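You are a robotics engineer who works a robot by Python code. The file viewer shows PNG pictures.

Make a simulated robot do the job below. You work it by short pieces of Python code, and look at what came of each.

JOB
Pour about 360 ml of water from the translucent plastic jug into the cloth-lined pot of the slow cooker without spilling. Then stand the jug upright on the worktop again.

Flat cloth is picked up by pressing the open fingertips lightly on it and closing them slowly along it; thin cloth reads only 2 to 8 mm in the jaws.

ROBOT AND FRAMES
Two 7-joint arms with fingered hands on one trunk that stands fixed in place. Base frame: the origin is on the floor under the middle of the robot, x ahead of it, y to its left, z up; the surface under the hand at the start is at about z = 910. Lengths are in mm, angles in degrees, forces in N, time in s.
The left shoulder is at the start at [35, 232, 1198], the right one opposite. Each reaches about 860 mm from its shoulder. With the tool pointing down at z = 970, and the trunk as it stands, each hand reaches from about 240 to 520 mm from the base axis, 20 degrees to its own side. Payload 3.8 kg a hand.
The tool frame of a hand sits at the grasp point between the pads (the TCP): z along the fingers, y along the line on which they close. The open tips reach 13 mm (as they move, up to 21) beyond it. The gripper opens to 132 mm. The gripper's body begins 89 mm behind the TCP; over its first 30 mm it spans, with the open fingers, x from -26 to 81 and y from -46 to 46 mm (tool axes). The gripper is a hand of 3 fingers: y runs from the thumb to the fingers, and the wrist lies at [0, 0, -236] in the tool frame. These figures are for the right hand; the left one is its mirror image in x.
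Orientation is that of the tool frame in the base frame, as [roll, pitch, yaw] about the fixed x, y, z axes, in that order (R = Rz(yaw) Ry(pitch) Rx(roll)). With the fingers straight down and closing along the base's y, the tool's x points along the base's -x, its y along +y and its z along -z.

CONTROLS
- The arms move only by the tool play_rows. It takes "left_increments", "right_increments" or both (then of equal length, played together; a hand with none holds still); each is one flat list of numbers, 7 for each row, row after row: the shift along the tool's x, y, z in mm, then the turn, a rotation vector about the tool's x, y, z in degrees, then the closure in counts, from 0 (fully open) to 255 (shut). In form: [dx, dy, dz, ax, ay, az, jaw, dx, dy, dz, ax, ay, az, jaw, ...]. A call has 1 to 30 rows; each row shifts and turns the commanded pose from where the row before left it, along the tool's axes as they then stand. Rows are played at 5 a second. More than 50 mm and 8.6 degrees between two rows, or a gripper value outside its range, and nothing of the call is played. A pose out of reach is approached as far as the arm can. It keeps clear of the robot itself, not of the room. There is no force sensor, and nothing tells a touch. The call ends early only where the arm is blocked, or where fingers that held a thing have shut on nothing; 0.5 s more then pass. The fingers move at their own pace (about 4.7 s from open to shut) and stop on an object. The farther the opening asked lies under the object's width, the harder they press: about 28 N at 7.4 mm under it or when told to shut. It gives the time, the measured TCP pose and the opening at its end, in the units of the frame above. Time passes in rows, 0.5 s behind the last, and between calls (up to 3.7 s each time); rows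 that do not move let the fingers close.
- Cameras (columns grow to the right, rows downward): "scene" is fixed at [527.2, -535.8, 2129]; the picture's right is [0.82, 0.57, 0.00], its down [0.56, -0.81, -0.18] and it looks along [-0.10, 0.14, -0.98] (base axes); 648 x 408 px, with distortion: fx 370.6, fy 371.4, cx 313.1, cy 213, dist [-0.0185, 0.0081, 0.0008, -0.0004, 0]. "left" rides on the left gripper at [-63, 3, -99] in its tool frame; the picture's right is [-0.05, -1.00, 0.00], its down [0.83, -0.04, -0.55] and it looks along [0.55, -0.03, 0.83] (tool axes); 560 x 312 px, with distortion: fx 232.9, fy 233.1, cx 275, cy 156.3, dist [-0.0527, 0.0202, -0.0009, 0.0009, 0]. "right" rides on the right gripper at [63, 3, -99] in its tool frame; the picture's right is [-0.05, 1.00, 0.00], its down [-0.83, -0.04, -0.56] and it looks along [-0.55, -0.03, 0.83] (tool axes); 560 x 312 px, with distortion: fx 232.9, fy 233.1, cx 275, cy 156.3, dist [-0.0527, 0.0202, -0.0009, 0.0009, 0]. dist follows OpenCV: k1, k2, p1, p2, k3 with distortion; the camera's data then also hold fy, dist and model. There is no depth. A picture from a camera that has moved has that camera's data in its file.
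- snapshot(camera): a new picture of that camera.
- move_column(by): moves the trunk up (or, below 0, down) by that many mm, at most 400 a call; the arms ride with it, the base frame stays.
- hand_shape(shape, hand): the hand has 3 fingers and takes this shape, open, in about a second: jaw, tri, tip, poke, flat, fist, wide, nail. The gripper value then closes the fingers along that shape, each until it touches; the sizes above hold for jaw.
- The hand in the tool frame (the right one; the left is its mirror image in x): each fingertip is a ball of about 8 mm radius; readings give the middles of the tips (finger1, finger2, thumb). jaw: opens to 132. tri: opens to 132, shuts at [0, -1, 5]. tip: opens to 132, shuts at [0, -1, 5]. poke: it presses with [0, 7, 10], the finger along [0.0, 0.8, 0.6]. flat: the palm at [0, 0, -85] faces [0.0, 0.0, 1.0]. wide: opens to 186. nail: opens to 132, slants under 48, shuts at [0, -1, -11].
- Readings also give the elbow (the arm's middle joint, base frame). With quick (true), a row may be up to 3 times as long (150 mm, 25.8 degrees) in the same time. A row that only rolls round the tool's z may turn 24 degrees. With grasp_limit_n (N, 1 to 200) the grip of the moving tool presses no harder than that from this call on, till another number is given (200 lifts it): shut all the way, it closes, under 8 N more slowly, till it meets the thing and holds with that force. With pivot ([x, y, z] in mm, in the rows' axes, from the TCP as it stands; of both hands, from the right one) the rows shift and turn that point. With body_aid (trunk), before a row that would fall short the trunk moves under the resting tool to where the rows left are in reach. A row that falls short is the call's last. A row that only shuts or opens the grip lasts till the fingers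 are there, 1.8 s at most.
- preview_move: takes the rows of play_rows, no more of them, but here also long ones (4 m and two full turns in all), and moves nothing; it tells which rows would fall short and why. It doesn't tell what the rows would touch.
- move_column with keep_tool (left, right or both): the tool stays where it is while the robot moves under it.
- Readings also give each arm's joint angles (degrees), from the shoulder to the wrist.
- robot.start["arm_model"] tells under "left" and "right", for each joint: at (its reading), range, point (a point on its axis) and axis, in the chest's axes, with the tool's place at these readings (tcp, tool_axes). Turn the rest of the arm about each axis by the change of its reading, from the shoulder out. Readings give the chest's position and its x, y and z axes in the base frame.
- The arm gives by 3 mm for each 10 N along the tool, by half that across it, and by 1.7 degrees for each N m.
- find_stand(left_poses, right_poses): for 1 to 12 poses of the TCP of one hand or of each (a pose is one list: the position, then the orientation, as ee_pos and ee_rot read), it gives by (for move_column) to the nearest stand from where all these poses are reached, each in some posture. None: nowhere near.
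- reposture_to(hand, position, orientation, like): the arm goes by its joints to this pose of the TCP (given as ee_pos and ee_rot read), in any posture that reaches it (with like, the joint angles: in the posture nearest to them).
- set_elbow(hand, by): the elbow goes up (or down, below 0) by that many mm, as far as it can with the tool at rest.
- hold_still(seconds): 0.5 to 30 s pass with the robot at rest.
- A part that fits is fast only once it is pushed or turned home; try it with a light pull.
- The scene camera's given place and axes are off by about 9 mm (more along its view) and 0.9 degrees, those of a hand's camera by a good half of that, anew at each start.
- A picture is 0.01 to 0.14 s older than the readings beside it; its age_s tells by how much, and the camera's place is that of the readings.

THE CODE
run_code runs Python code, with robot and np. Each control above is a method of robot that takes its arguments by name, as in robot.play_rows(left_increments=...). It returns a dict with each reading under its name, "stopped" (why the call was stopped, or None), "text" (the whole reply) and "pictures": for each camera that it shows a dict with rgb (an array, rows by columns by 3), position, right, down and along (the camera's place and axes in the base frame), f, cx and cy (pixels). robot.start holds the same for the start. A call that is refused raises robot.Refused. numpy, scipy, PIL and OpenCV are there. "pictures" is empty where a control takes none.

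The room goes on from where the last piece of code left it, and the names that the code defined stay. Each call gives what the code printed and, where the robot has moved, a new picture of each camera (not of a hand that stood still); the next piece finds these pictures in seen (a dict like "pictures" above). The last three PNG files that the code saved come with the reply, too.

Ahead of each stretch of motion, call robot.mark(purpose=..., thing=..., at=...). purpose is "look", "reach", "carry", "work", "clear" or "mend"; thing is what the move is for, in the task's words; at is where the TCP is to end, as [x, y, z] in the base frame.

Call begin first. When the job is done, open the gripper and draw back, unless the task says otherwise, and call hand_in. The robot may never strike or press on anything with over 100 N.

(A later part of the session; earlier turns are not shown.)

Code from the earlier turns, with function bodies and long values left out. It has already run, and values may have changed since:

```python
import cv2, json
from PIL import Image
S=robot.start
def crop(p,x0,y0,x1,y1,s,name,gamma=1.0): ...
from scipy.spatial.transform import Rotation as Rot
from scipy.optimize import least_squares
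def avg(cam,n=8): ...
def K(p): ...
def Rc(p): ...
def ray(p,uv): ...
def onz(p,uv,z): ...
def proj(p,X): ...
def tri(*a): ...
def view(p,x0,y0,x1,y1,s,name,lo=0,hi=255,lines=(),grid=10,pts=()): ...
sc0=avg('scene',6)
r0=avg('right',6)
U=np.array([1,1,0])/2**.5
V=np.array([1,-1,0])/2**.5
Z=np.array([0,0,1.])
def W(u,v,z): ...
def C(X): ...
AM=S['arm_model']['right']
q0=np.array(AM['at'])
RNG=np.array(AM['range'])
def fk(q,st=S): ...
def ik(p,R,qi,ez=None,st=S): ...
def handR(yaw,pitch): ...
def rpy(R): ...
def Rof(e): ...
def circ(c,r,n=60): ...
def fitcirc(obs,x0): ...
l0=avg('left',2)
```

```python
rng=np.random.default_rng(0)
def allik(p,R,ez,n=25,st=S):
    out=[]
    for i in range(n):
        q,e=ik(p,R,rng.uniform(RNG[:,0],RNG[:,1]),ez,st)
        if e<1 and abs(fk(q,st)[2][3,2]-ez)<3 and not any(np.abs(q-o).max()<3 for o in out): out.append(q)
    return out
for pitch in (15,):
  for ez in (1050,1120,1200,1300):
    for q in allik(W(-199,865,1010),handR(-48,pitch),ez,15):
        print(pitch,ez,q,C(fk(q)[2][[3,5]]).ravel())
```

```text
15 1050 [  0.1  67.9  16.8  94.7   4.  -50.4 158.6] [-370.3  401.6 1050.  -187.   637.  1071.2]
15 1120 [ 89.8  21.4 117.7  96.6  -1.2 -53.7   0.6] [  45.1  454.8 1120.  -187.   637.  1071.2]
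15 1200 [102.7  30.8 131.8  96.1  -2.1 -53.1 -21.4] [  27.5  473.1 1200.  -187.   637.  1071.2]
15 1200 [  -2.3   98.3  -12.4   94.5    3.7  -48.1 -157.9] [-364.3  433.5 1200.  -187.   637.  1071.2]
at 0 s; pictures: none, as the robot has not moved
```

```python
RNG0=RNG.copy()
def ikfree(p,R,qi,ez,st=S):
    global RNG
    RNG=RNG0.copy();RNG[4]=[-400,400];RNG[6]=[-400,400]
    try: return ik(p,R,np.array(qi,float),ez,st)
    finally: RNG=RNG0.copy()
def rot(ax,deg): return Rot.from_rotvec(np.array(ax)*np.radians(deg)).as_matrix()
for pitch in (10,20,30):
  R=handR(-48,pitch)
  print('pitch',pitch)
  for nm,p,RR in [('look',W(-199,680,1130),R),('grasp',W(-199,865,1010),R),('lift',W(-199,830,1150),R),('pour50',W(0,650,1170),rot(V,-50)@R),('pour85',W(10,650,1185),rot(V,-85)@R)]:
    for ez in (1000,1075,1150,1225):
        q,e=ikfree(p,RR,[0,68,17,95,4,-50,158],ez)
        print(' ',nm,ez,q,round(e,1),C(fk(q)[2][[3,5]]).ravel())
```

```text
pitch 10
  look 1000 [-11.7  52.8  45.6 140.2   9.8 -80.2 140.4] 0.0 [-399.7  325.7 1000.  -186.8  447.6 1171.1]
  look 1075 [-25.9  63.9  46.9 139.5  10.3 -77.2 157.3] 0.0 [-440.4  321.4 1075.  -186.8  447.6 1171.1]
  look 1150 [-41.8  73.2  52.  138.8   9.8 -74.5 172.7] 0.0 [-456.5  320.1 1150.  -186.8  447.6 1171.1]
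  look 1225 [-62.9  80.9  62.6 138.1   8.2 -72.  187.9] 0.0 [-452.6  321.5 1225.  -186.8  447.6 1171.1]
  grasp 1000 [  3.3  57.7  21.7  94.8  -4.9 -47.1 151.8] 0.0 [-350.1  387.3 1000.  -186.8  632.6 1051.1]
  grasp 1075 [ -2.7  73.2  10.   94.4  -5.8 -48.7 175.2] 0.0 [-379.1  404.8 1075.  -186.8  632.6 1051.1]
  grasp 1150 [ -4.2  88.4  -4.   94.3  -5.6 -50.4 196.6] 0.0 [-377.1  424.1 1150.  -186.8  632.6 1051.1]
  grasp 1225 [ 26.  103.7 -50.6  96.1  -5.6 -52.2 219.5] 0.0 [-343.1  446.1 1225.  -186.8  632.6 1051.1]
  lift 1000 [ 12.5  56.   39.1 108.   10.1 -67.  124.5] 0.0 [-321.7  411.2 1000.  -186.8  597.6 1191. ]
  lift 1075 [ -2.2  71.   34.6 107.2  13.6 -62.8 146. ] 0.0 [-381.5  402.4 1075.  -186.8  597.6 1191.1]
  lift 1150 [-17.7  83.5  35.5 106.3  15.2 -58.6 164. ] 0.0 [-404.4  396.5 1150.  -186.8  597.6 1191.1]
  lift 1225 [-43.7  94.6  47.9 105.   15.  -54.4 181.9] 0.0 [-401.9  392.6 1225.  -186.8  597.6 1191.1]
  pour50 1000 [  39.5   50.    -7.   134.5  -27.1 -114.4   87.4] 0.0 [-189.   466.3 1000.    39.3  417.6 1187. ]
  pour50 1075 [  39.    61.2  -11.8  134.4  -17.4 -115.   100.1] 12.3 [-227.8  481.1 1044.    31.3  424.8 1182.5]
  pour50 1150 [  48.9   83.1  -30.7  135.4    3.4 -115.   126.2] 21.5 [-269.2  493.8 1157.3   21.6  429.6 1185. ]
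  pour50 1225 [  86.9   92.3  -75.8  136.7   16.5 -115.   145.6] 12.4 [-256.1  491.1 1248.3   29.5  424.7 1188.8]
  pour85 1000 [  40.2   49.8  -10.5  132.9  -33.8 -111.    53.4] 0.0 [-184.5  466.9 1000.    51.9  417.6 1176.4]
  pour85 1075 [  42.3   61.4  -17.6  133.   -24.3 -115.    65.7] 6.9 [-216.7  486.6 1050.3   47.6  421.9 1174.5]
  pour85 1150 [  46.5   75.7  -27.7  133.5  -11.  -115.    82.2] 21.7 [-251.5  496.5 1119.9   35.2  430.3 1173.6]
  pour85 1225 [  89.8   91.3  -80.7  135.2    9.7 -115.   110.2] 22.6 [-249.8  493.  1250.5   34.3  430.4 1181. ]
pitch 20
  look 1000 [ -2.9  54.7  49.4 137.7  21.8 -93.2 132.3] 0.0 [-375.4  360.1 1000.  -187.4  458.2 1210.8]
  look 1075 [-19.9  65.8  51.9 137.   26.2 -85.6 149.1] 0.0 [-427.8  343.5 1075.  -187.4  458.2 1210.8]
  look 1150 [-38.3  74.3  58.6 136.3  27.9 -78.3 163.2] 0.0 [-451.   330.7 1150.  -187.4  458.2 1210.9]
  look 1225 [-61.4  80.5  70.6 135.6  27.5 -71.3 176.8] 0.0 [-452.8  321.2 1225.  -187.3  458.2 1210.9]
  grasp 1000 [  7.8  57.2  26.6  94.5  10.5 -56.2 135.5] 0.0 [-335.8  400.  1000.  -187.4  643.2 1090.8]
  grasp 1075 [ -0.4  72.8  15.8  94.   13.1 -52.4 157.1] 0.0 [-373.8  409.9 1075.  -187.4  643.2 1090.9]
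  grasp 1150 [ -5.7  87.5   5.3  93.6  14.1 -48.5 177.4] 0.0 [-379.6  421.8 1150.  -187.3  643.2 1090.9]
  grasp 1225 [ -0.2 103.1 -16.1  94.   13.1 -44.5 200. ] 0.0 [-355.8  435.7 1225.  -187.3  643.2 1090.9]
  lift 1000 [ 24.4  53.6  42.6 105.   13.7 -81.  110.9] 0.0 [-275.2  439.5 1000.  -187.4  608.2 1230.8]
  lift 1075 [  5.9  71.1  36.4 104.   24.9 -72.8 134.1] 0.0 [-361.3  421.4 1075.  -187.4  608.2 1230.8]
  lift 1150 [-11.5  84.1  37.5 103.   30.8 -64.7 150.4] 0.0 [-394.   407.7 1150.  -187.4  608.2 1230.8]
  lift 1225 [-39.8  94.9  51.5 101.6  33.7 -56.1 165.6] 0.0 [-398.4  396.4 1225.  -187.4  608.2 1230.9]
  pour50 1000 [  46.6   33.4   -0.3  128.2  -42.4 -115.    69.5] 2.4 [-100.9  442.7  968.4   69.7  430.  1213.7]
  pour50 1075 [  46.8   34.9   -0.7  127.4  -40.9 -115.    70.9] 8.0 [-105.7  447.4  973.2   70.1  434.2 1214.8]
  pour50 1150 [  91.9   91.1  -76.5  130.9   27.5 -115.   145.8] 31.3 [-246.6  492.6 1257.    45.6  445.3 1214.2]
  pour50 1225 [ 115.7   88.1 -103.9  130.5   34.3 -115.   155.3] 15.6 [-223.5  486.8 1299.9   58.9  437.4 1214.6]
  pour85 1000 [  45.7   42.9  -12.4  125.6  -45.8 -115.    48. ] 0.9 [-137.4  463.3  991.    91.4  428.8 1180.4]
  pour85 1075 [  45.8   45.3  -13.2  125.1  -43.4 -115.    50.3] 8.1 [-145.9  468.8  999.2   89.6  433.9 1180.2]
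  pour85 1150 [  45.8   48.8  -14.6  124.7  -39.8 -115.    53.8] 17.4 [-159.1  475.6 1011.    85.9  440.  1178.9]
  pour85 1225 [  45.4   56.3  -17.8  124.8  -32.3 -115.    61.5] 33.4 [-187.8  486.5 1037.4   75.3  449.2 1174.9]
pitch 30
  look 1000 [   9.2   55.5   50.7  133.    27.8 -107.5  124.1] 0.0 [-336.8  399.3 1000.  -188.3  475.6 1248.2]
  look 1075 [-11.5  68.   53.8 132.1  38.1 -95.7 142.5] 0.0 [-408.6  371.2 1075.  -188.3  475.6 1248.2]
  look 1150 [-32.8  76.5  62.1 131.3  43.  -84.6 155.2] 0.0 [-440.6  348.5 1150.  -188.3  475.6 1248.2]
  look 1225 [-58.8  81.9  76.  130.7  44.9 -73.8 166.4] 0.0 [-448.2  329.5 1225.  -188.3  475.6 1248.2]
  grasp 1000 [ 15.1  56.3  30.8  91.4  19.1 -67.6 122.5] 0.0 [-310.1  419.4 1000.  -188.3  660.6 1128.2]
  grasp 1075 [  5.   72.5  19.2  90.7  27.8 -59.9 142.2] 0.0 [-360.6  422.  1075.  -188.3  660.6 1128.2]
  grasp 1150 [ -2.1  87.2   9.4  90.2  33.2 -51.5 159.1] 0.0 [-373.9  427.1 1150.  -188.3  660.6 1128.2]
  grasp 1225 [ -4.1 102.4  -5.2  90.1  35.7 -42.2 177.6] 0.0 [-357.8  434.  1225.  -188.3  660.6 1128.2]
  lift 1000 [ 45.2  45.   50.1 100.    1.8 -95.   89. ] 0.9 [-174.1  473.8 1009.5 -188.2  625.  1267.1]
  lift 1075 [ 17.5  70.2  36.2  98.3  30.2 -84.8 123.6] 0.0 [-329.3  446.  1075.  -188.3  625.6 1268.2]
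  lift 1150 [ -1.1  84.8  35.6  97.3  42.  -73.5 139.1] 0.0 [-376.1  425.1 1150.  -188.3  625.6 1268.2]
  lift 1225 [-31.   96.4  49.5  95.7  49.7 -61.6 151.3] 0.0 [-387.9  407.1 1225.  -188.3  625.6 1268.2]
  pour50 1000 [  53.8   22.7    5.1  120.8  -55.8 -115.    59.5] 2.1 [ -32.9  423.   972.    98.2  446.8 1239.8]
  pour50 1075 [ 110.    87.2  -94.2  123.3   41.8 -115.   151.8] 36.1 [-218.7  491.6 1290.3   74.1  465.2 1235.7]
  pour50 1150 [ 119.9   84.6 -105.7  122.9   46.1 -115.   156.4] 23.3 [-204.1  486.8 1312.3   83.9  458.9 1236.5]
  pour50 1225 [ 125.8   82.3 -112.6  122.7   49.3 -115.   159.6] 13.2 [-193.1  482.4 1327.6   90.4  453.4 1236.9]
  pour85 1000 [  49.8   34.6  -10.6  117.   -58.8 -115.    43. ] 1.4 [ -89.4  450.1  980.9  128.9  446.6 1185.3]
  pour85 1075 [  50.4   35.4  -10.8  116.3  -57.9 -115.    43.5] 6.7 [ -90.3  453.4  985.2  129.7  450.3 1187.8]
  pour85 1150 [  50.9   36.3  -11.1  115.6  -56.8 -115.    44.2] 12.1 [ -91.5  456.9  989.7  130.4  454.3 1190.2]
  pour85 1225 [  51.5   37.3  -11.4  114.8  -55.6 -115.    45. ] 17.9 [ -93.4  460.6  994.7  130.9  458.4 1192.5]
at 0 s; pictures: none, as the robot has not moved
```

```python
for p,R,ez in [(W(-130,640,1200),handR(-58,20),1120),(W(-150,680,1170),handR(-55,18),1100)]:
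    q1,e=ik(p,R,np.array([-20,66,50,130,20,-80,150.]),ez);print(q1,e,p,rpy(R))
    for t in np.linspace(0,1,11):
        a,b,c=fk(q0+(q1-q0)*t);print(round(t,1),C(a),'elb',C(c[3]),'wr',C(c[5]),'z',np.round(C(b[:,2]),2).tolist())
    cam=dict(r0);cam['position']=p+R@[63,3,-99]
    Rt=Rof(S['right_ee_rot']);
    for k in('right','down','along'):cam[k]=R@Rt.T@r0[k]
    print(proj(cam,[W(-201,900,1135),W(-201,820,910),W(-140,950,910),W(-260,820,910)]))
```

```text
[   7.    85.5   33.7  138.8   31.5 -115.   164.1] 10.054628287754735 [ 360.6 -544.5 1200. ] [-180.  -70.  -58.]
0.0 [ -56.3  436.6 1380.2] elb [  42.8  196.9 1467.5] wr [ -56.3  436.6 1616.6] z [-0.0, 0.0, -1.0]
0.1 [-169.1  537.  1311. ] elb [  60.9  290.4 1431.6] wr [ -99.6  520.  1536.2] z [-0.29, 0.07, -0.95]
0.2 [-313.   568.  1285.2] elb [  59.5  374.1 1374.9] wr [-157.9  559.5 1463.3] z [-0.66, 0.04, -0.75]
0.3 [-436.7  542.1 1328.6] elb [  36.2  441.2 1306.1] wr [-216.5  560.9 1412.3] z [-0.93, -0.08, -0.35]
0.4 [-488.7  495.5 1432.5] elb [  -7.9  487.6 1235.5] wr [-260.2  536.7 1388.4] z [-0.97, -0.17, 0.19]
0.5 [-444.5  470.5 1551.1] elb [ -68.4  512.  1173.2] wr [-277.8  501.8 1386.5] z [-0.71, -0.13, 0.7]
0.6 [-323.   492.4 1622.2] elb [-138.7  516.2 1127.3] wr [-265.4  469.4 1394.2] z [-0.24, 0.1, 0.96]
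0.7 [-180.6  554.9 1601.1] elb [-210.6  504.5 1102.9] wr [-227.5  447.3 1396. ] z [0.2, 0.46, 0.87]
0.8 [ -82.9  624.6 1488.2] elb [-276.   483.2 1101.4] wr [-175.8  436.5 1379.3] z [0.39, 0.8, 0.46]
0.9 [ -69.5  661.9 1330.7] elb [-328.   458.9 1120.2] wr [-125.2  432.3 1338.4] z [0.24, 0.97, -0.03]
1.0 [-134.1  644.8 1197. ] elb [-361.8  437.7 1153.4] wr [ -89.3  426.7 1276.3] z [-0.19, 0.92, -0.34]
[[281.1  29. ]
 [294.5 162.8]
 [252.3 123.9]
 [322.5 156.2]]
[   2.6   75.8   34.7  135.8   21.  -105.3  155.1] 0.0002359649497202775 [ 374.8 -586.9 1170. ] [180. -72. -55.]
0.0 [ -56.3  436.6 1380.2] elb [  42.8  196.9 1467.5] wr [ -56.3  436.6 1616.6] z [-0.0, 0.0, -1.0]
0.1 [-164.1  532.5 1312.8] elb [  65.6  288.2 1428.4] wr [ -89.9  519.6 1536.8] z [-0.31, 0.05, -0.95]
0.2 [-299.1  564.7 1289.3] elb [  68.8  370.  1368.4] wr [-139.2  562.7 1463.3] z [-0.68, 0.01, -0.74]
0.3 [-413.2  548.6 1330.9] elb [  49.9  435.8 1295.7] wr [-191.4  571.2 1409.3] z [-0.94, -0.1, -0.33]
0.4 [-461.2  518.1 1425.8] elb [   9.5  481.5 1220.2] wr [-232.5  555.9 1379.4] z [-0.97, -0.16, 0.2]
0.5 [-423.9  509.4 1530.9] elb [ -48.8  505.6 1151.8] wr [-252.3  529.8 1369.7] z [-0.73, -0.09, 0.68]
0.6 [-319.5  541.1 1591. ] elb [-118.9  509.7 1098.8] wr [-246.6  504.2 1369.2] z [-0.31, 0.16, 0.94]
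0.7 [-196.3  604.3 1567.6] elb [-193.4  497.4 1066.7] wr [-218.9  485.7 1364.5] z [0.1, 0.5, 0.86]
0.8 [-109.5  669.  1460.6] elb [-264.5  474.4 1057.6] wr [-178.7  475.3 1344.1] z [0.29, 0.82, 0.49]
0.9 [ -94.3  700.7 1308.6] elb [-325.4  447.  1070.2] wr [-138.6  468.6 1302.9] z [0.19, 0.98, 0.02]
1.0 [-150.  680. 1170.] elb [-370.9  421.2 1100. ] wr [-110.9  458.7 1243.1] z [-0.17, 0.94, -0.31]
[[282.9  27.9]
 [295.3 179.9]
 [251.7 133.9]
 [327.3 173.7]]
at 0 s; pictures: none, as the robot has not moved
```

```python
from scipy.spatial.transform import Slerp
def rows_from(poses,p,R,jaw):
    out=[]
    js=jaw if np.ndim(jaw) else [jaw]*len(poses)
    for (p1,R1),j in zip(poses,js):
        out+=[*(R.T@(p1-p)),*np.degrees(Rot.from_matrix(R.T@R1).as_rotvec()),j];p,R=p1,R1
    return [float(a) for a in out]
def lin(p0,R0,p1,R1,n,ease=True):
    rv=Rot.from_matrix(R0.T@R1).as_rotvec();t=np.arange(1,n+1)/n
    if ease:t=0.5*t+0.5*(3*t**2-2*t**3)
    return [(p0+(p1-p0)*a,R0@Rot.from_rotvec(rv*a).as_matrix()) for a in t]
pS=np.array(S['right_ee_pos']);RS=Rof(S['right_ee_rot'])
pA,RA=W(-150,670,1220),handR(-55,20)
print(np.degrees(np.linalg.norm(Rot.from_matrix(RS.T@RA).as_rotvec())))
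r=robot.preview_move(right_increments=rows_from(lin(pS,RS,pA,RA,22),pS,RS,0));print(r)
```

```text
135.49535170593325
{'stopped': None, 'text': 'right hand would fall short: row 18, 20, 22 (row 18: joint 1 at its end (1 is at the shoulder); short by 11.0 mm and 5.0 degrees; another posture of the arm reaches the last pose; with body_aid the robot looks for a place from which the rows are in reach)\nright fingertips at the last pose, as now bent (base frame): [[312.0, -629.0, 1228.0], [308.0, -623.0, 1206.0], [431.0, -540.0, 1217.0]]', 'right hand would fall short': 'row 18, 20, 22 (row 18: joint 1 at its end (1 is at the shoulder); short by 11.0 mm and 5.0 degrees; another posture of the arm reaches the last pose; with body_aid the robot looks for a place from which the rows are in reach)', 'right fingertips at the last pose, as now bent (base frame)': [[312.0, -629.0, 1228.0], [308.0, -623.0, 1206.0], [431.0, -540.0, 1217.0]], 'pictures': {}}
at 0 s; pictures: scene
```

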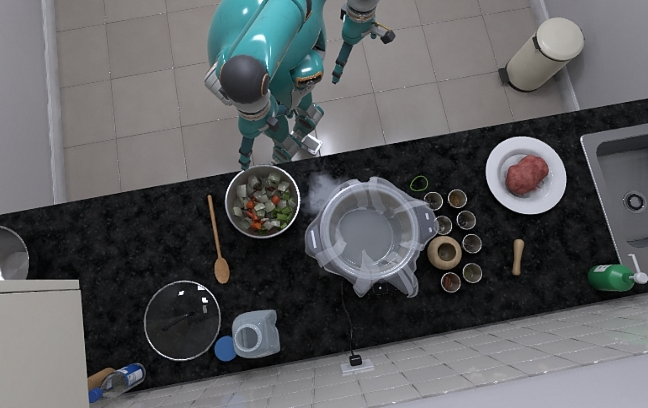

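```python
def camat(p,R,side='right'):
    b=r0 if side=='right' else l0
    Rt=Rof(S[side+'_ee_rot']);cam=dict(b);cam['position']=p+R@Rt.T@(b['position']-np.array(S[side+'_ee_pos']))
    for k in('right','down','along'):cam[k]=R@Rt.T@b[k]
    return cam
def dev(qa,qb):
    P=np.array([fk(qa+(qb-qa)*t)[0] for t in np.linspace(0,1,13)])
    d=P[-1]-P[0];s=np.clip((P-P[0])@d/(d@d),0,1)
    return np.linalg.norm(P-P[0]-s[:,None]*d,axis=1).max(),min(P[0,2],P[-1,2])-P[:,2].min(),np.linalg.norm(np.diff(P,axis=0),axis=1).sum()
res=[]
for u in(-80,-140,-200):
 for v in(620,700):
  for z in (1180,1260):
   for yaw in(-45,-30):
    for pitch in(20,35):
     for ez in(1100,1200,1300):
      for seed in([-20,66,50,130,20,-80,150.],[-20,66,50,130,-140,80,-30.]):
        q,e=ik(W(u,v,z),handR(yaw,pitch),np.array(seed),ez)
        if e<1: res.append((*dev(q0,q),u,v,z,yaw,pitch,fk(q)[2][3,2],*q))
res=np.array(res);res=res[res[:,0].argsort()]
print(res[res[:,-2]<0][:10]);print(res[res[:,-2]>0][:10])
```

```text
[[ 362.5   20.  1252.  -200.   620.  1260.   -45.    20.  1100.     4.5   73.7   67.5  138.    45.6 -113.5  133. ]
 [ 363.6    0.  1208.6 -200.   700.  1260.   -45.    20.  1100.     6.4   74.2   58.2  124.2   38.5 -100.4  128.1]
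 [ 368.3   40.8 1239.8 -200.   700.  1260.   -30.    20.  1100.    -7.8   72.3   71.6  119.9   56.4  -84.8  118. ]
 [ 369.9   78.6 1313.7 -200.   620.  1260.   -30.    20.  1100.   -16.5   69.5   84.7  133.7   63.5  -91.7  125.5]
 [ 373.7   11.8 1307.  -200.   620.  1180.   -30.    20.  1100.   -37.4   59.2   79.5  141.2   55.5  -69.3  133.3]
 [ 375.9    0.  1269.9 -200.   700.  1180.   -45.    20.  1100.   -18.4   70.9   59.3  130.4   35.6  -84.1  142.9]
 [ 377.1    0.  1275.8 -200.   700.  1180.   -30.    20.  1100.   -28.4   66.1   68.9  126.2   51.8  -65.3  127.5]
 [ 381.3    0.  1270.7 -200.   700.  1180.   -30.    35.  1100.   -10.8   72.1   66.4  117.3   61.2  -89.8  118.6]
 [ 381.5    0.  1274.5 -200.   700.  1180.   -45.    35.  1100.    -0.3   74.1   56.1  121.    47.3 -102.4  132.5]
 [ 382.3    0.  1325.9 -200.   620.  1180.   -45.    35.  1100.    -8.    72.5   67.4  135.9   55.1 -111.2  140.6]]
[[ 163.3    0.   668.2 -200.   620.  1180.   -45.    35.  1100.    -8.    72.5   67.5  135.9 -124.8  111.2  -39.4]
 [ 168.1    0.   645.1 -200.   620.  1260.   -45.    20.  1100.     4.5   73.7   67.5  138.  -134.4  113.5  -47. ]
 [ 170.9    0.   643.3 -200.   620.  1180.   -30.    35.  1100.   -21.4   68.2   79.2  132.3 -112.    94.5  -53.2]
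 [ 171.     0.   788.4 -200.   700.  1180.   -45.    35.  1100.    -0.3   74.1   56.1  121.  -132.7  102.4  -47.5]
 [ 174.1    0.   794.4 -200.   700.  1180.   -45.    20.  1100.   -18.4   70.9   59.4  130.4 -144.3   84.2  -37.1]
 [ 174.7    0.   860.5 -140.   700.  1180.   -45.    35.  1100.    16.6   74.8   39.5  122.1 -138.   108.8  -42.8]
 [ 175.8    0.   662.8 -200.   620.  1180.   -30.    20.  1100.   -37.4   59.2   79.6  141.3 -124.4   69.4  -46.7]
 [ 176.4    0.   758.8 -200.   700.  1260.   -45.    20.  1100.     6.5   74.2   58.2  124.2 -141.4  100.4  -51.9]
 [ 179.6    0.   595.8 -200.   620.  1260.   -30.    20.  1100.   -16.5   69.5   84.8  133.7 -116.5   91.8  -54.5]
 [ 179.9    0.   746.2 -200.   700.  1180.   -30.    35.  1100.   -10.8   72.1   66.4  117.3 -118.8   89.9  -61.4]]
at 0 s; pictures: none, as the robot has not moved
```

```python
seedF=np.array([-10,70,40,120,-140,70,-30.])
for pitch in (22,27):
  R=handR(-46,pitch);print('pitch',pitch)
  hp=np.array([1.,0,0]);Rp=handR(0,pitch)
  for nm,p,RR in [('grasp',W(-199,865,1015),R),('lift',W(-170,820,1130),R),('pour50',np.array([575,-490,1130.]),rot(hp,-50)@Rp),('pour85',np.array([575,-500,1185.]),rot(hp,-85)@Rp)]:
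    for ez in (1050,1125,1200):
        q,e=ikfree(p,RR,seedF,ez)
        print(' ',nm,ez,q,round(e,1),C(fk(q)[2][[3,5]]).ravel())
pA,RA=W(-160,690,1215),handR(-50,24)
qA,e=ik(pA,RA,seedF,1150);print(qA,e,dev(q0,qA))
for t in np.linspace(0,1,11):
    a,b,c=fk(q0+(qA-q0)*t);print(round(t,1),C(a),'elb',C(c[3]),'wr',C(c[5]),'z',np.round(C(b[:,2]),2).tolist())
print(proj(camat(pA,RA),[W(-201,900,1135),W(-201,820,910),W(-140,950,910),W(-260,820,910)]))
```

```text
pitch 22
  grasp 1050 [   2.    67.5   22.1   93.8 -162.1   53.6  -36.1] 0.0 [-365.6  406.1 1050.  -195.1  645.9 1103.5]
  grasp 1125 [  -5.6   82.1   12.9   93.3 -160.6   48.2  -16. ] 0.0 [-383.8  414.8 1125.  -195.1  645.9 1103.5]
  grasp 1200 [ -11.2   97.1    2.8   92.9 -161.5   42.8    5.5] 0.0 [-373.1  425.7 1200.  -195.1  645.9 1103.5]
  lift 1050 [  11.1   66.4   33.5  106.8 -157.1   76.6  -48.7] 0.0 [-341.4  426.8 1050.  -166.1  600.9 1218.5]
  lift 1125 [  -3.4   80.5   31.8  105.9 -150.4   68.6  -32.1] 0.0 [-382.2  416.4 1125.  -166.1  600.9 1218.5]
  lift 1200 [ -23.9   92.7   38.6  104.8 -146.5   60.3  -17.2] 0.0 [-393.   406.9 1200.  -166.1  600.9 1218.5]
  pour50 1050 [  23.8   66.4    9.2  116.5 -157.    62.9  -95.2] 0.0 [-295.7  456.5 1050.   -46.8  550.1 1186.9]
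  pour50 1125 [  21.7   81.7    0.1  116.4 -157.    56.3  -77.6] 0.0 [-325.6  461.1 1125.   -46.8  550.1 1186.9]
  pour50 1200 [  26.5   95.9  -14.6  116.7 -159.3   50.6  -59.8] 0.0 [-331.3  458.7 1200.   -46.8  550.1 1186.9]
  pour85 1050 [  25.6   66.     8.4  117.7 -171.2   61.2 -121.3] 0.0 [-289.   460.  1050.   -39.5  542.8 1192.7]
  pour85 1125 [  24.    81.4   -1.   117.6 -171.9   58.7 -102.3] 0.0 [-320.2  464.5 1125.   -39.5  542.8 1192.7]
  pour85 1200 [  29.6   95.6  -16.3  117.9 -173.5   56.8  -84.3] 0.0 [-327.3  461.5 1200.   -39.5  542.8 1192.7]
pitch 27
  grasp 1050 [   5.1   67.4   23.7   92.2 -155.6   58.4  -43.2] 0.0 [-357.3  413.7 1050.  -195.3  654.5 1122.3]
  grasp 1125 [  -3.4   82.1   14.6   91.7 -151.4   50.8  -24.9] 0.0 [-379.5  418.9 1125.  -195.3  654.5 1122.3]
  grasp 1200 [ -10.5   96.8    5.6   91.2 -150.    42.8   -5.7] 0.0 [-372.4  426.3 1200.  -195.3  654.5 1122.3]
  lift 1050 [  16.4   65.8   34.   104.2 -154.2   82.6  -53.9] 0.0 [-325.   438.7 1050.  -166.3  609.5 1237.3]
  lift 1125 [   1.2   80.6   31.5  103.4 -144.7   73.   -37.4] 0.0 [-373.1  424.9 1125.  -166.3  609.5 1237.3]
  lift 1200 [ -19.8   93.2   38.   102.2 -138.7   62.9  -23.9] 0.0 [-387.9  412.1 1200.  -166.3  609.5 1237.3]
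  pour50 1050 [  28.6   65.2    7.   116.4 -158.1   71.3  -95.8] 0.0 [-277.3  465.7 1050.   -30.6  546.  1198.9]
  pour50 1125 [  27.9   80.8   -3.4  116.3 -155.1   64.6  -79.2] 0.0 [-310.4  470.3 1125.   -30.6  546.  1198.9]
  pour50 1200 [  35.6   94.9  -20.9  116.8 -154.5   58.   -63.3] 0.0 [-319.1  466.8 1200.   -30.6  546.  1198.9]
  pour85 1050 [  29.6   65.1    4.4  118.  -175.8   68.3 -119.4] 0.0 [-273.2  467.5 1050.   -20.2  535.6 1194.3]
  pour85 1125 [  30.1   80.6   -6.6  118.  -173.9   66.8 -101.5] 0.0 [-304.5  473.6 1125.   -20.3  535.6 1194.3]
  pour85 1200 [  40.2   94.4  -26.1  118.7 -172.9   65.1  -84.8] 0.0 [-312.3  471.1 1200.   -20.3  535.6 1194.3]
[  -4.6   83.4   50.8  127.8 -140.   100.4  -29.5] 0.0001124111984696529 (np.float64(184.0482361797667), np.float64(0.0), np.float64(786.091181909145))
0.0 [ -56.3  436.6 1380.2] elb [  42.8  196.9 1467.5] wr [ -56.3  436.6 1616.6] z [-0.0, 0.0, -1.0]
0.1 [-148.3  435.8 1321.3] elb [  65.   294.5 1426.2] wr [ -86.6  531.2 1528.6] z [-0.26, -0.4, -0.88]
0.2 [-212.9  397.1 1317.2] elb [  64.6  380.9 1361.7] wr [-140.1  582.9 1443.8] z [-0.31, -0.79, -0.54]
0.3 [-226.7  361.2 1355.6] elb [  38.9  448.3 1284.6] wr [-203.7  595.2 1379.5] z [-0.1, -0.99, -0.1]
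0.4 [-191.1  360.2 1402.5] elb [ -10.4  492.2 1206.9] wr [-261.6  578.3 1344.7] z [0.3, -0.92, 0.24]
0.5 [-131.   403.8 1423.6] elb [ -78.1  511.7 1140.6] wr [-299.5  546.1 1338.7] z [0.71, -0.6, 0.36]
0.6 [ -80.5  479.  1402.7] elb [-155.9  509.4 1094.7] wr [-308.9  512.5 1351.7] z [0.97, -0.14, 0.22]
0.7 [ -64.7  560.9 1349.1] elb [-234.   491.  1074.5] wr [-288.6  487.6 1368.6] z [0.95, 0.31, -0.08]
0.8 [ -86.5  627.6 1287.7] elb [-303.   464.2 1080.5] wr [-245.3  475.2 1373.8] z [0.67, 0.64, -0.36]
0.9 [-127.3  669.7 1241.1] elb [-355.2  436.8 1108.4] wr [-191.4  473.4 1355.9] z [0.27, 0.83, -0.49]
1.0 [-160.  690. 1215.] elb [-386.1  415.8 1150. ] wr [-141.1  474.9 1311.1] z [-0.08, 0.91, -0.41]
[[292.2  47.2]
 [296.6 180.5]
 [259.8 131. ]
 [327.  176.8]]
at 0 s; pictures: none, as the robot has not moved
```

```python
from scipy.optimize import minimize
seedN=np.array([-10,70,40,120,30,-70,150.])
pB,RB=W(-195,700,1170),handR(-46,22)
qB,e=ik(pB,RB,seedN,1120);print(qB,e)
print(proj(camat(pB,RB),[W(-201,900,1135),W(-201,820,910),W(-140,950,910),W(-260,820,910)]))
LH=np.array([[301,-44,z] for z in(1420,1480,1560)]+[[301,-85,1330],[301,-70,1380]])
def pathinfo(qs,n=8):
    Q=np.concatenate([[qs[0]]]+[[a+(b-a)*t for t in np.arange(1,n+1)/n] for a,b in zip(qs[:-1],qs[1:])])
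    F=[fk(q) for q in Q];P=np.array([f[0] for f in F]);E=np.array([f[2][3] for f in F])
    ang=sum(np.arccos(np.clip((np.trace(a[1].T@b[1])-1)/2,-1,1)) for a,b in zip(F[:-1],F[1:]))
    return F,P,E,np.linalg.norm(np.diff(P,axis=0),axis=1).sum(),np.degrees(ang)
def cost(qm):
    F,P,E,L,A=pathinfo([q0,qm,qB],6)
    c=L+2*A+0.3*(np.abs(qm-q0).max()+np.abs(qm-qB).max())
    c+=5*np.maximum(0,1085-E[:,2]).max()+5*np.maximum(0,125-np.linalg.norm(E[:,None]-LH,axis=2).min())
    c+=5*np.maximum(0,C(P)[:,1]-800).max()+5*np.maximum(0,1160-P[:,2]).max()
    return c
s=minimize(cost,np.array([120,10,90,125,20,-10,20.]),method='Powell',bounds=list(zip(RNG[:,0]+5,RNG[:,1]-5)),options=dict(maxfev=2500,xtol=.5))
qm=s.x;print(qm,s.fun,dev(q0,qm),dev(qm,qB))
F,P,E,L,A=pathinfo([q0,qm,qB]);print(L,A)
for a,b,c in F:print(C(a),'elb',C(c[3]),'wr',C(c[5]),'z',np.round(C(b[:,2]),2).tolist(),'x',np.round(C(b[:,0]),2).tolist())
print(proj(camat(*fk(qm)[:2]),[W(-201,900,1135),W(-201,820,910),W(-140,950,910),W(-260,820,910)]))
print(pathinfo([q0,qA],16)[3:])
```

```text
[-22.2  73.9  59.  130.   36.7 -84.  147.8] 8.986468661397568e-05
[[275.7  24.5]
 [283.4 182.1]
 [249.7 127. ]
 [317.8 180.1]]
[ 64.3  66.6  76.1  96.2  15.3 -98.7  59. ] 1625.5699070613514 (np.float64(123.69262122799387), np.float64(53.13213202024508), np.float64(748.2804138099903)) (np.float64(51.03586037319951), np.float64(0.0), np.float64(319.18588114996174))
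1060.7510028777094 242.42187120875144
[ -56.3  436.6 1380.2] elb [  42.8  196.9 1467.5] wr [ -56.3  436.6 1616.6] z [-0.0, 0.0, -1.0] x [-0.71, -0.71, -0.0]
[-160.   558.9 1333. ] elb [  54.9  277.6 1442. ] wr [ -80.4  520.6 1552.2] z [-0.34, 0.16, -0.93] x [-0.51, -0.86, 0.04]
[-283.9  637.2 1321.8] elb [  53.4  352.3 1400.9] wr [-121.8  580.  1484. ] z [-0.69, 0.24, -0.69] x [-0.36, -0.93, 0.03]
[-392.1  680.1 1351.9] elb [  36.6  416.2 1349.3] wr [-176.5  613.2 1421.8] z [-0.91, 0.28, -0.3] x [-0.31, -0.95, 0.04]
[-456.2  705.6 1407.7] elb [   4.5  466.  1293.4] wr [-237.9  621.8 1373.8] z [-0.92, 0.35, 0.14] x [-0.34, -0.93, 0.13]
[-468.1  729.3 1458.3] elb [ -41.1  499.6 1239.7] wr [-298.3  609.6 1345.6] z [-0.72, 0.51, 0.48] x [-0.38, -0.86, 0.33]
[-442.1  753.8 1473.9] elb [ -96.5  516.9 1194.3] wr [-349.6  582.9 1339.4] z [-0.39, 0.72, 0.57] x [-0.37, -0.69, 0.62]
[-405.8  767.  1441.9] elb [-157.1  519.4 1161.9] wr [-384.6  548.7 1353.9] z [-0.09, 0.92, 0.37] x [-0.25, -0.38, 0.89]
[-382.4  749.9 1375. ] elb [-217.5  509.8 1145.8] wr [-398.2  514.3 1384.1] z [0.07, 1.0, -0.04] x [-0.08, 0.04, 1.0]
[-379.2  739.1 1378.8] elb [-245.   499.1 1121.8] wr [-376.   503.1 1390.6] z [-0.01, 1.0, -0.05] x [-0.08, 0.05, 1.0]
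[-364.3  731.7 1380.5] elb [-274.   484.6 1103.4] wr [-348.4  496.2 1392.8] z [-0.07, 1.0, -0.05] x [-0.06, 0.05, 1.0]
[-339.5  727.9 1375.6] elb [-303.6  467.  1091.1] wr [-317.5  493.  1388.7] z [-0.09, 0.99, -0.06] x [-0.04, 0.05, 1.0]
[-308.1  726.9 1360.2] elb [-332.7  447.2 1085.1] wr [-285.6  492.3 1377. ] z [-0.09, 0.99, -0.07] x [-0.02, 0.07, 1.0]
[-273.8  726.7 1331.9] elb [-360.5  425.9 1085.3] wr [-255.   492.4 1357.2] z [-0.08, 0.99, -0.11] x [-0.01, 0.11, 0.99]
[-240.9  724.3 1289.7] elb [-386.1  404.  1091.6] wr [-228.   491.7 1329.8] z [-0.05, 0.98, -0.17] x [0.0, 0.17, 0.99]
[-213.5  716.5 1234.8] elb [-408.8  382.4 1103.3] wr [-206.3  488.4 1296.2] z [-0.03, 0.97, -0.26] x [0.0, 0.26, 0.97]
[-195.  700. 1170.] elb [-427.9  361.8 1120. ] wr [-191.2  480.9 1258.5] z [-0.02, 0.93, -0.37] x [-0.01, 0.37, 0.93]
[[195.9 222. ]
 [220.6 322.3]
 [209.8 262.9]
 [248.5 323.1]]
(np.float64(790.4429467240526), np.float64(320.9650518897054))
at 0 s; pictures: none, as the robot has not moved
```

```python
from scipy.optimize import differential_evolution
def fkv(Q,st=S):
    N=len(Q);Rm=np.tile(np.eye(3),(N,1,1));t=np.zeros((N,3));pts=[]
    for i in range(7):
        p=np.array(AM['point'][i]);a=np.array(AM['axis'][i]);a=a/np.linalg.norm(a)
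        pts.append(Rm@p+t)
        Kx=np.array([[0,-a[2],a[1]],[a[2],0,-a[0]],[-a[1],a[0],0]]);th=np.radians(Q[:,i]-q0[i])[:,None,None]
        Ri=np.eye(3)+np.sin(th)*Kx+(1-np.cos(th))*(Kx@Kx)
        t=t+np.einsum('nij,nj->ni',Rm,p-Ri@p);Rm=Rm@Ri
    Ch=np.array(st['chest axes']).T;c=np.array(st['chest position'])
    return (Rm@np.array(AM['tcp'])+t)@Ch.T+c, Ch@Rm@np.array(AM['tool_axes']).T, np.stack(pts,1)@Ch.T+c
def costv(X):
    X=X.T.reshape(-1,X.shape[0]//7,7);N=len(X)
    Kq=np.concatenate([np.tile(q0,(N,1,1)),X,np.tile(qB,(N,1,1))],1);n=8
    ts=(np.arange(1,n+1)/n)[None,None,:,None]
    Q=(Kq[:,:-1,None]*(1-ts)+Kq[:,1:,None]*ts).reshape(N,-1,7);Q=np.concatenate([Kq[:,:1],Q],1);M=Q.shape[1]
    P,R,J=fkv(Q.reshape(-1,7));P=P.reshape(N,M,3);R=R.reshape(N,M,3,3);E=J[:,3].reshape(N,M,3)
    L=np.linalg.norm(np.diff(P,axis=1),axis=2).sum(1)
    A=np.degrees(np.arccos(np.clip(((R[:,1:]*R[:,:-1]).sum((2,3))-1)/2,-1,1))).sum(1)
    c=L+2*A+0.3*np.abs(np.diff(Kq,axis=1)).max(2).sum(1)
    c+=5*np.maximum(0,1080-E[...,2]).max(1)+5*np.maximum(0,120-np.linalg.norm(E[:,:,None]-LH,axis=3).min((1,2)))
    c+=5*np.maximum(0,P@V-800).max(1)+5*np.maximum(0,1160-P[...,2]).max(1)
    return c
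s=differential_evolution(costv,list(zip(RNG[:,0]+4,RNG[:,1]-4)),vectorized=True,updating='deferred',popsize=25,maxiter=250,seed=1,polish=False,tol=1e-3)
qm=s.x;print(qm,s.fun,dev(q0,qm),dev(qm,qB))
F,P,E,L,A=pathinfo([q0,qm,qB]);print(L,A)
for a,b,c in F:print(C(a),'elb',C(c[3]),'wr',C(c[5]),'z',np.round(C(b[:,2]),2).tolist(),'x',np.round(C(b[:,0]),2).tolist())
print(proj(camat(*fk(qm)[:2]),[W(-201,900,1135),W(-201,820,910),W(-140,950,910),W(-260,820,910)]))
```

```text
[ 67.5  64.   88.4  88.   28.4 -90.8  48.5] 1610.9784949683956 (np.float64(83.57754915967652), np.float64(56.916136752761986), np.float64(695.8524249527197)) (np.float64(60.843541740455635), np.float64(0.0), np.float64(354.52489282073213))
1044.907298674037 237.1763390053276
[ -56.3  436.6 1380.2] elb [  42.8  196.9 1467.5] wr [ -56.3  436.6 1616.6] z [-0.0, 0.0, -1.0] x [-0.71, -0.71, -0.0]
[-142.   564.4 1331.4] elb [  55.3  275.2 1442.5] wr [ -70.7  523.  1552.8] z [-0.3, 0.18, -0.94] x [-0.57, -0.82, 0.03]
[-248.9  657.6 1308.9] elb [  55.1  348.  1402.7] wr [-103.7  588.6 1482.2] z [-0.61, 0.29, -0.73] x [-0.46, -0.89, 0.03]
[-351.4  718.1 1318.9] elb [  40.3  410.9 1352.5] wr [-153.1  630.8 1413.3] z [-0.84, 0.37, -0.4] x [-0.42, -0.91, 0.05]
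[-425.6  754.9 1354.4] elb [  10.9  460.8 1297.7] wr [-214.2  649.4 1354.6] z [-0.89, 0.45, -0.0] x [-0.44, -0.89, 0.12]
[-458.3  778.2 1396.1] elb [ -31.7  495.7 1244. ] wr [-280.8  646.3 1312.6] z [-0.75, 0.56, 0.35] x [-0.49, -0.83, 0.27]
[-451.5  793.4 1420.5] elb [ -84.5  515.  1197.3] wr [-345.9  625.4 1292. ] z [-0.45, 0.71, 0.54] x [-0.49, -0.7, 0.51]
[-421.3  797.1 1410.7] elb [-143.5  519.8 1162.3] wr [-402.   592.4 1294.1] z [-0.08, 0.87, 0.49] x [-0.41, -0.48, 0.78]
[-389.9  778.8 1365.8] elb [-203.6  512.4 1142.2] wr [-442.3  553.5 1317.7] z [0.22, 0.95, 0.2] x [-0.21, -0.16, 0.96]
[-396.9  759.6 1370.8] elb [-233.9  501.6 1116.8] wr [-430.3  527.6 1340.9] z [0.14, 0.98, 0.13] x [-0.19, -0.1, 0.98]
[-387.6  744.5 1377.5] elb [-265.7  486.7 1097.7] wr [-405.2  509.4 1361.3] z [0.07, 0.99, 0.07] x [-0.16, -0.06, 0.99]
[-363.7  735.  1379.1] elb [-297.7  468.5 1085.4] wr [-370.   498.8 1374.1] z [0.03, 1.0, 0.02] x [-0.12, -0.02, 0.99]
[-329.   730.6 1369.3] elb [-329.   448.1 1080. ] wr [-328.8  494.3 1375.5] z [-0.0, 1.0, -0.03] x [-0.09, 0.03, 1.0]
[-289.   728.9 1343.9] elb [-358.4  426.3 1081.2] wr [-286.3  493.4 1363.6] z [-0.01, 1.0, -0.08] x [-0.06, 0.08, 1.0]
[-249.6  726.3 1301.1] elb [-385.2  404.  1088.7] wr [-246.9  493.  1338.6] z [-0.01, 0.99, -0.16] x [-0.03, 0.16, 0.99]
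[-216.6  718.2 1241.8] elb [-408.5  382.3 1101.9] wr [-214.3  489.8 1302.4] z [-0.01, 0.97, -0.26] x [-0.01, 0.26, 0.97]
[-195.  700. 1170.] elb [-427.9  361.8 1120. ] wr [-191.2  480.9 1258.5] z [-0.02, 0.93, -0.37] x [-0.01, 0.37, 0.93]
[[216.4 265.4]
 [236.3 399.6]
 [235.7 317.6]
 [268.7 409.2]]
at 0 s; pictures: none, as the robot has not moved
```

```python
for pitch in (25,):
 for yaw in(-15,5,20):
  for axp in (12,25):
   Rp=handR(yaw,pitch);ax=handR(yaw,axp)[:,2]
   for roll in (50,90):
    RR=rot(ax,-roll)@Rp;a=rot(ax,-roll)@Z
    lip=np.array([578,-335,1165.])-30*a*[1,1,0];d=np.cross(np.cross(a,-Z),a);d/=np.linalg.norm(d)
    p=lip-32*d-115*a
    for ez in (1100,1200):
        q,e=ikfree(p,RR,seedF,ez)
        print(yaw,axp,roll,'tilt %.0f'%np.degrees(np.arccos(a[2])),ez,q,round(e,1),C(fk(q)[2][[3,5]]).ravel())
for p,R,ez in [(W(-160,690,1215),handR(-50,24),1220),(W(-150,710,1200),handR(-52,22),1220),(W(-170,720,1180),handR(-50,22),1220)]:
    qA,e=ik(p,R,seedF,ez);F,P,E,L,A=pathinfo([q0,qA],20);print(qA,round(e,1),np.array(dev(q0,qA)),A,C(E[E[:,2].argmin()]),np.linalg.norm(E[:,None]-LH,axis=2).min())
    print(proj(camat(p,R),[W(-201,900,1135),W(-201,820,910),W(-140,950,910),W(-260,820,910)]).ravel())
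```

```text
-15 12 50 tilt 49 1100 [  31.8   75.2   -5.4  122.  -158.    78.4  -78.3] 0.0 [-289.4  476.6 1100.    -7.9  512.  1194.7]
-15 12 50 tilt 49 1200 [  44.8   93.6  -30.   122.8 -153.8   70.   -58.9] 0.0 [-304.7  475.5 1200.    -7.9  512.  1194.7]
-15 12 90 tilt 88 1100 [  38.5   72.5   -1.8  118.7 -162.7   80.4 -124.4] 0.0 [-266.   487.  1100.    -3.8  521.3 1239.8]
-15 12 90 tilt 88 1200 [  47.7   92.   -23.9  119.3 -156.5   72.9 -103.7] 0.0 [-297.3  479.5 1200.    -3.8  521.3 1239.8]
-15 25 50 tilt 45 1100 [  28.4   75.5    1.   116.9 -144.4   68.1  -88.5] 0.0 [-299.9  471.2 1100.   -29.5  542.4 1206.2]
-15 25 50 tilt 45 1200 [  35.5   94.7  -19.3  117.4 -142.3   55.6  -69.5] 0.0 [-318.9  467.  1200.   -29.5  542.4 1206.2]
-15 25 90 tilt 80 1100 [  42.3   70.2    4.4  106.4 -139.5   75.7 -143.5] 0.0 [-251.   492.6 1100.   -24.7  578.4 1275.8]
-15 25 90 tilt 80 1200 [  47.4   91.5  -18.1  106.8 -130.6   59.3 -125.9] 0.0 [-296.8  479.8 1200.   -24.7  578.4 1275.8]
5 12 50 tilt 49 1100 [  27.3   75.8    0.9  109.2 -139.3   51.2 -101.4] 0.0 [-303.4  469.3 1100.   -42.7  581.5 1194.7]
5 12 50 tilt 49 1200 [  35.8   95.   -22.7  109.8 -142.7   37.8  -78.1] 0.0 [-319.   466.9 1200.   -42.8  581.5 1194.7]
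5 12 90 tilt 88 1100 [  35.3   73.3    3.1  106.2 -143.5   53.3 -143. ] 0.0 [-277.6  482.1 1100.   -35.8  588.9 1239.8]
5 12 90 tilt 88 1200 [  41.5   93.4  -19.7  106.6 -145.5   40.4 -118.6] 0.0 [-308.7  473.2 1200.   -35.8  588.9 1239.8]
5 25 50 tilt 45 1100 [  30.6   74.9    1.6  101.1 -118.9   49.3 -121.2] 0.0 [-293.   474.8 1100.   -52.6  617.5 1206.3]
5 25 50 tilt 45 1200 [  39.6   94.4  -24.9  101.7 -114.6   30.1 -106.2] 0.0 [-313.1  470.6 1200.   -52.6  617.5 1206.2]
5 25 90 tilt 80 1100 [  47.9   67.3    4.1   89.7 -119.1   63.7 -172.7] 0.0 [-226.1  500.1 1100.   -35.9  649.7 1275.8]
5 25 90 tilt 80 1200 [  56.3   89.2  -27.8   90.3 -103.1   41.2 -161.8] 0.0 [-276.9  489.7 1200.   -35.8  649.7 1275.8]
20 12 50 tilt 49 1100 [  32.9   74.5   -1.8   95.8 -112.5   40.5 -133. ] 0.0 [-285.7  478.3 1100.   -52.   639.2 1194.7]
20 12 50 tilt 49 1200 [  46.2   93.6  -33.9   96.6 -107.6   20.3 -118.5] 0.0 [-302.9  476.5 1200.   -52.   639.2 1194.7]
20 12 90 tilt 88 1100 [  40.6   71.3    1.3   93.  -118.2   42.1 -171.4] 0.0 [-258.   490.1 1100.   -43.4  644.5 1239.8]
20 12 90 tilt 88 1200 [  50.8   91.6  -29.7   93.7 -114.7   21.8 -152.5] 0.0 [-291.6  482.6 1200.   -43.4  644.5 1239.8]
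20 25 50 tilt 45 1100 [  40.1   71.9   -3.2   85.6  -94.1   48.9 -153.9] 0.0 [-259.9  489.4 1100.   -52.3  676.6 1206.3]
20 25 50 tilt 45 1200 [  55.8   91.1  -41.4   86.6  -67.4   27.1 -159.5] 0.0 [-283.3  486.7 1200.   -52.3  676.6 1206.3]
20 25 90 tilt 80 1100 [  57.6   60.     6.1   73.6 -107.6   68.2 -198.8] 0.0 [-172.6  509.5 1100.   -27.7  703.3 1275.8]
20 25 90 tilt 80 1200 [  68.2   83.7  -38.5   74.3  -73.7   41.7 -198.4] 0.0 [-238.   504.6 1200.   -27.7  703.3 1275.8]
[ -38.4   90.9   72.7  126.7 -134.3   89.3  -17.7] 0.0 [200.3   0.  718.9] 339.53600769534296 [-241.1  479.9 1050. ] 109.64020440441976
[292.2  47.2 296.6 180.5 259.8 131.  327.  176.8]
[ -32.6   93.5   61.8  124.8 -140.2   88.5  -13.2] 0.0 [198.    0.  777.8] 343.3229449846343 [-232.7  488.6 1066.1] 112.14035942580571
[297.5  50.5 302.2 191.4 260.9 140.3 334.  186.5]
[ -44.4   89.8   67.7  124.5 -141.8   79.6  -13.2] 0.0 [197.4   0.  779.7] 352.3582894211825 [-249.1  472.8 1040. ] 108.28570924276015
[287.9  40.9 294.6 193.6 254.6 138.5 328.6 189.5]
at 0 s; pictures: none, as the robot has not moved
```

```python
for u in(-110,-140,-170):
 for v,z in((700,1215),(730,1230),(740,1260)):
  for pitch in (20,25):
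   for ez in(1130,1180):
    p,R=W(u,v,z),handR(-50,pitch)
    q,e=ik(p,R,seedF,ez)
    if e>1: continue
    F,P,E,L,A=pathinfo([q0,q],20)
    if E[:,2].min()<1090: continue
    print(u,v,z,pitch,ez,q,np.array(dev(q0,q)),round(A),round(E[:,2].min()),round(np.linalg.norm(E[:,None]-LH,axis=2).min()),proj(camat(p,R),[W(-201,900,1135),W(-260,820,1060)]).ravel())
```

```text
-110 700 1215 20 1130 [  17.9   80.8   28.2  128.2 -151.   105.3  -29.5] [188.2   0.  905.4] 313 1102 119 [331.3  60.4 380.3 138.8]
-110 700 1215 20 1180 [   4.7   90.3   33.9  127.4 -144.6   99.   -19.4] [196.5   0.  877.5] 321 1112 120 [331.3  60.4 380.3 138.8]
-110 700 1215 25 1130 [  23.6   80.    27.1  125.3 -147.   109.2  -32.6] [186.6   0.  905.1] 307 1110 121 [332.6  44.5 380.3 125.7]
-110 700 1215 25 1180 [  10.6   90.1   31.9  124.5 -139.2  101.8  -22.4] [196.    0.  885.3] 314 1121 121 [332.6  44.5 380.3 125.7]
-110 730 1230 20 1130 [  23.8   80.1   25.1  121.3 -152.4  102.3  -34.4] [192.9   0.  952.3] 314 1110 121 [335.6  84.  385.  162.9]
-110 730 1230 20 1180 [  12.1   90.3   28.5  120.5 -145.2   96.   -24. ] [201.    0.  932.5] 321 1124 122 [335.6  84.  385.  162.9]
-110 730 1230 25 1130 [  29.8   79.    23.9  118.2 -149.3  106.7  -38.1] [192.5   0.  954.5] 307 1118 123 [336.5  69.6 384.2 150. ]
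-110 730 1230 25 1180 [  18.6   89.8   26.   117.5 -140.5   99.3  -27.4] [202.9   0.  944.2] 313 1135 124 [336.5  69.6 384.2 150. ]
-110 740 1260 20 1130 [  33.7   78.    23.   116.9 -154.3  104.9  -41.9] [197.6   0.  967.8] 309 1121 124 [334.1 107.  380.7 180.5]
-110 740 1260 20 1180 [  22.9   89.4   24.1  116.2 -145.    98.1  -30.2] [206.9   0.  955.2] 315 1142 125 [334.1 107.  380.7 180.5]
-110 740 1260 25 1130 [  40.3   76.    21.8  113.6 -153.2  109.9  -46.3] [196.7   0.  972.2] 303 1127 125 [334.5  93.2 379.3 167.1]
-110 740 1260 25 1180 [  30.3   88.4   21.   113.  -141.5  102.1  -33.8] [208.2   0.  969.2] 308 1152 127 [334.5  93.2 379.3 167.1]
-140 700 1215 25 1130 [  12.3   80.6   38.2  125.6 -144.1  105.6  -33.8] [183.2   0.  854.4] 312 1092 117 [309.1  46.9 358.9 128.2]
-140 700 1215 25 1180 [  -5.5   89.2   47.4  124.7 -137.5   97.8  -24.2] [192.6   0.  813.2] 322 1091 116 [309.1  46.9 358.9 128.2]
-140 730 1230 20 1130 [  13.1   80.8   35.6  121.6 -149.6   98.9  -35.4] [187.7   0.  900.2] 319 1093 118 [312.5  86.3 363.4 165.5]
-140 730 1230 20 1180 [  -3.4   89.6   43.3  120.7 -143.4   92.2  -25.4] [196.7   0.  856.8] 329 1096 117 [312.5  86.3 363.4 165.5]
-140 730 1230 25 1130 [  19.8   80.2   33.7  118.5 -146.3  103.7  -39.2] [186.3   0.  906.1] 312 1104 120 [312.8  72.1 362.6 152.7]
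-140 730 1230 25 1180 [   3.4   89.8   40.5  117.7 -138.5   95.8  -29. ] [196.3   0.  870. ] 321 1108 119 [312.8  72.1 362.6 152.7]
-140 740 1260 20 1130 [  24.1   79.6   32.4  117.2 -151.   101.9  -42.6] [190.9   0.  919.4] 314 1109 121 [312.3 109.3 360.2 183.1]
-140 740 1260 20 1180 [   8.    89.8   38.5  116.3 -142.8   94.6  -31.5] [199.1   0.  879.2] 323 1116 120 [312.3 109.3 360.2 183.1]
-140 740 1260 25 1130 [  31.8   78.1   30.1  113.9 -149.6  107.3  -47.1] [190.3   0.  928.9] 307 1119 123 [312.2  95.6 359.  169.7]
-140 740 1260 25 1180 [  16.3   89.5   34.4  113.  -139.    98.9  -35.2] [200.4   0.  898.8] 314 1130 123 [312.2  95.6 359.  169.7]
-170 740 1260 20 1130 [  14.2   80.2   42.1  117.  -147.9   98.6  -43.7] [186.2   0.  870. ] 319 1094 118 [290.3 111.7 339.5 185.6]
-170 740 1260 25 1130 [  22.7   79.4   39.   113.7 -146.3  104.4  -48.2] [185.3   0.  883.5] 311 1107 120 [289.8  98.1 338.4 172.2]
-170 740 1260 25 1180 [   2.2   89.2   47.8  112.7 -136.8   95.4  -36.9] [196.6   0.  829.5] 321 1104 118 [289.8  98.1 338.4 172.2]
at 0 s; pictures: none, as the robot has not moved
```

```python
pA,RA=W(-140,700,1215),handR(-50,25)
qA,e=ik(pA,RA,seedF,1130)
robot.mark(purpose='reach',thing='translucent plastic jug',at=pA.tolist())
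st=robot.reposture_to(hand='right',position=pA.tolist(),orientation=rpy(RA).tolist(),like=qA.tolist())
print(st['text'])
r1=avg('right',10);st1=st
view(r1,220,20,400,215,6,'a.png',20,220)
```

```text
clock: 6.9
left_ee_pos: [301.2, -44.3, 1324.2]
left_ee_rot: [-180.0, 0.0, -180.0]
left_opening: 132.1
left_shape: jaw
left_fingertips: [[-12.8, 75.0, 5.1], [12.0, 73.6, 5.0], [-0.1, -75.3, 4.6]]
left_joint angles: [140.5, 32.9, -60.6, 75.1, -51.3, 115.1, -1.2]
left_elbow: [270.8, 216.3, 1417.8]
right_ee_pos: [395.5, -594.1, 1215.4]
right_ee_rot: [-179.5, -64.9, -50.4]
right_opening: 131.9
right_shape: jaw
right_fingertips: [[12.4, 74.8, 4.8], [-12.6, 74.5, 5.7], [-0.4, -75.3, 4.4]]
right_joint angles: [-18.0, 92.4, 55.6, 124.0, -135.2, 93.5, -20.1]
right_elbow: [13.5, -563.8, 1207.3]
trunk travel left (down, up): [-466.0, 15.0]
chest position: [-4.0, -0.8, 1170.7]
chest axes: [[0.9812, 0.0, -0.1932], [0.0, 1.0, 0.0], [0.1932, 0.0, 0.9812]]
at 7 s; pictures: scene, right, a.png
```

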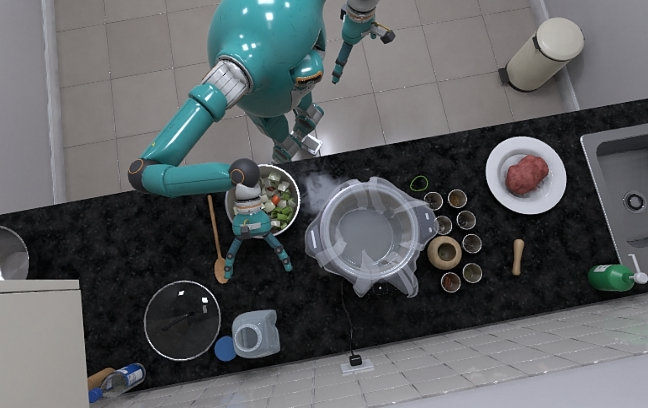

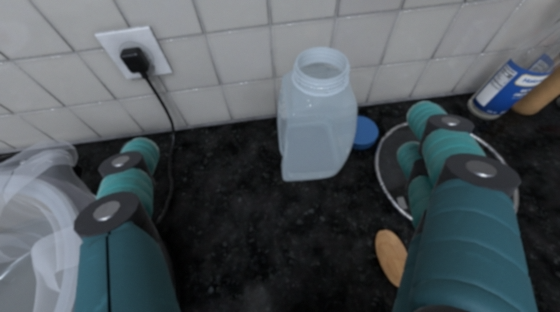

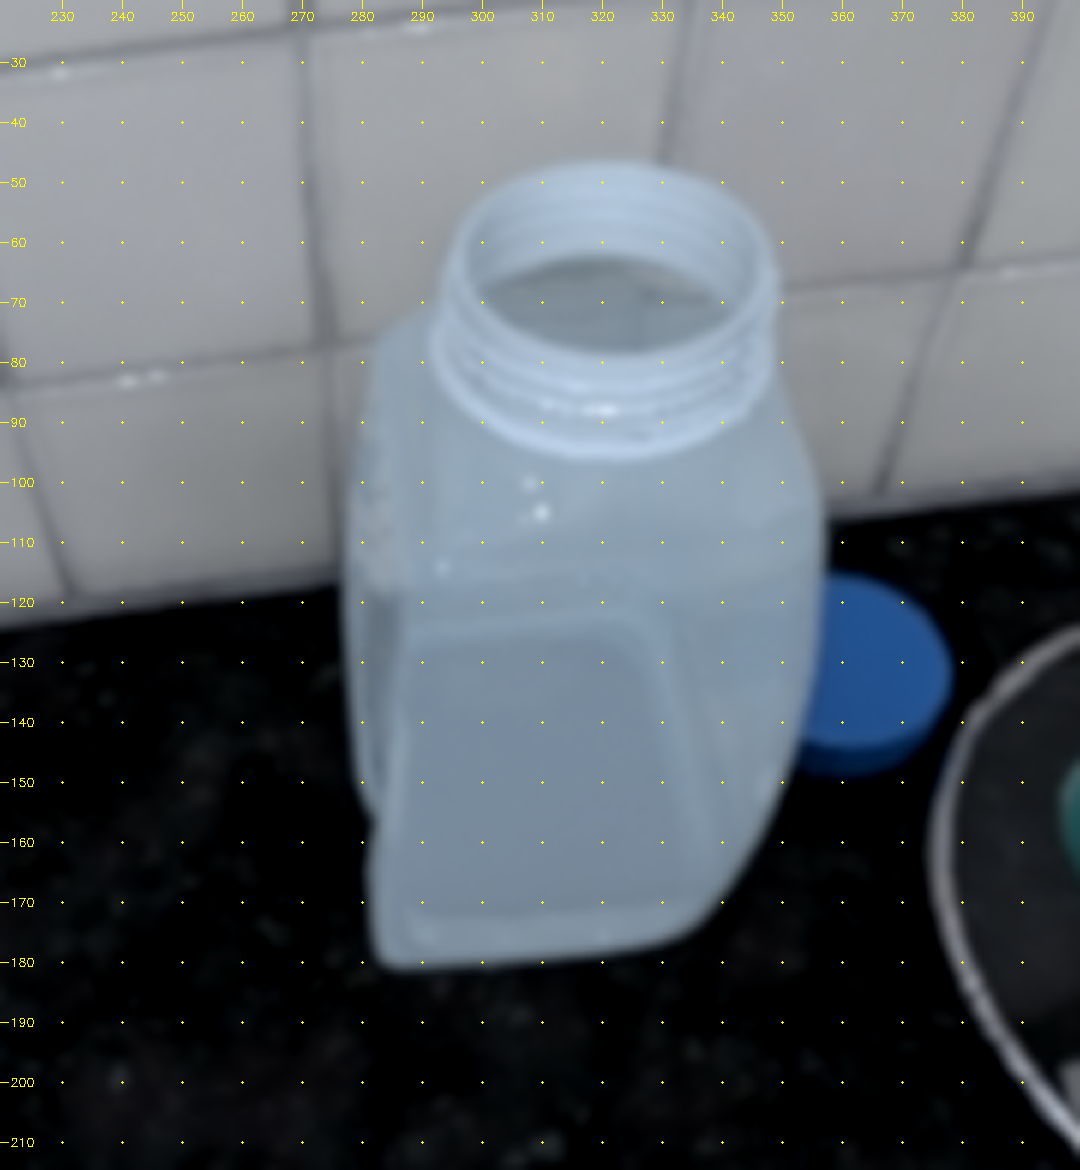

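```python
r1=avg('right',30)
view(r1,262,38,372,190,9,'a.png',105,190)
def hp(p,x0,y0,x1,y1,s,name,sig=4,amp=12,**k):
    g=p['f32'].mean(2);d=cv2.GaussianBlur(g,(0,0),.5)-cv2.GaussianBlur(g,(0,0),sig)
    q=dict(p);q['f32']=np.repeat((128+amp*d)[...,None],3,2);return view(q,x0,y0,x1,y1,s,name,**k)
def chroma(p,x0,y0,x1,y1,s,name,lo,hi,sig=1,**k):
    f=cv2.GaussianBlur(p['f32'],(0,0),sig);d=(f[...,2]-f[...,0])/(f[...,2]+f[...,0]+1)*100
    q=dict(p);q['f32']=cv2.applyColorMap(np.clip((d-lo)/(hi-lo)*255,0,255).astype(np.uint8),cv2.COLORMAP_TURBO)[...,::-1].astype(np.float32);return view(q,x0,y0,x1,y1,s,name,**k)
hp(r1,262,38,372,190,9,'b.png',3,20)
_=chroma(r1,262,38,372,190,9,'c.png',7,14)
```

```text
at 7 s; pictures: a.png, b.png, c.png
```

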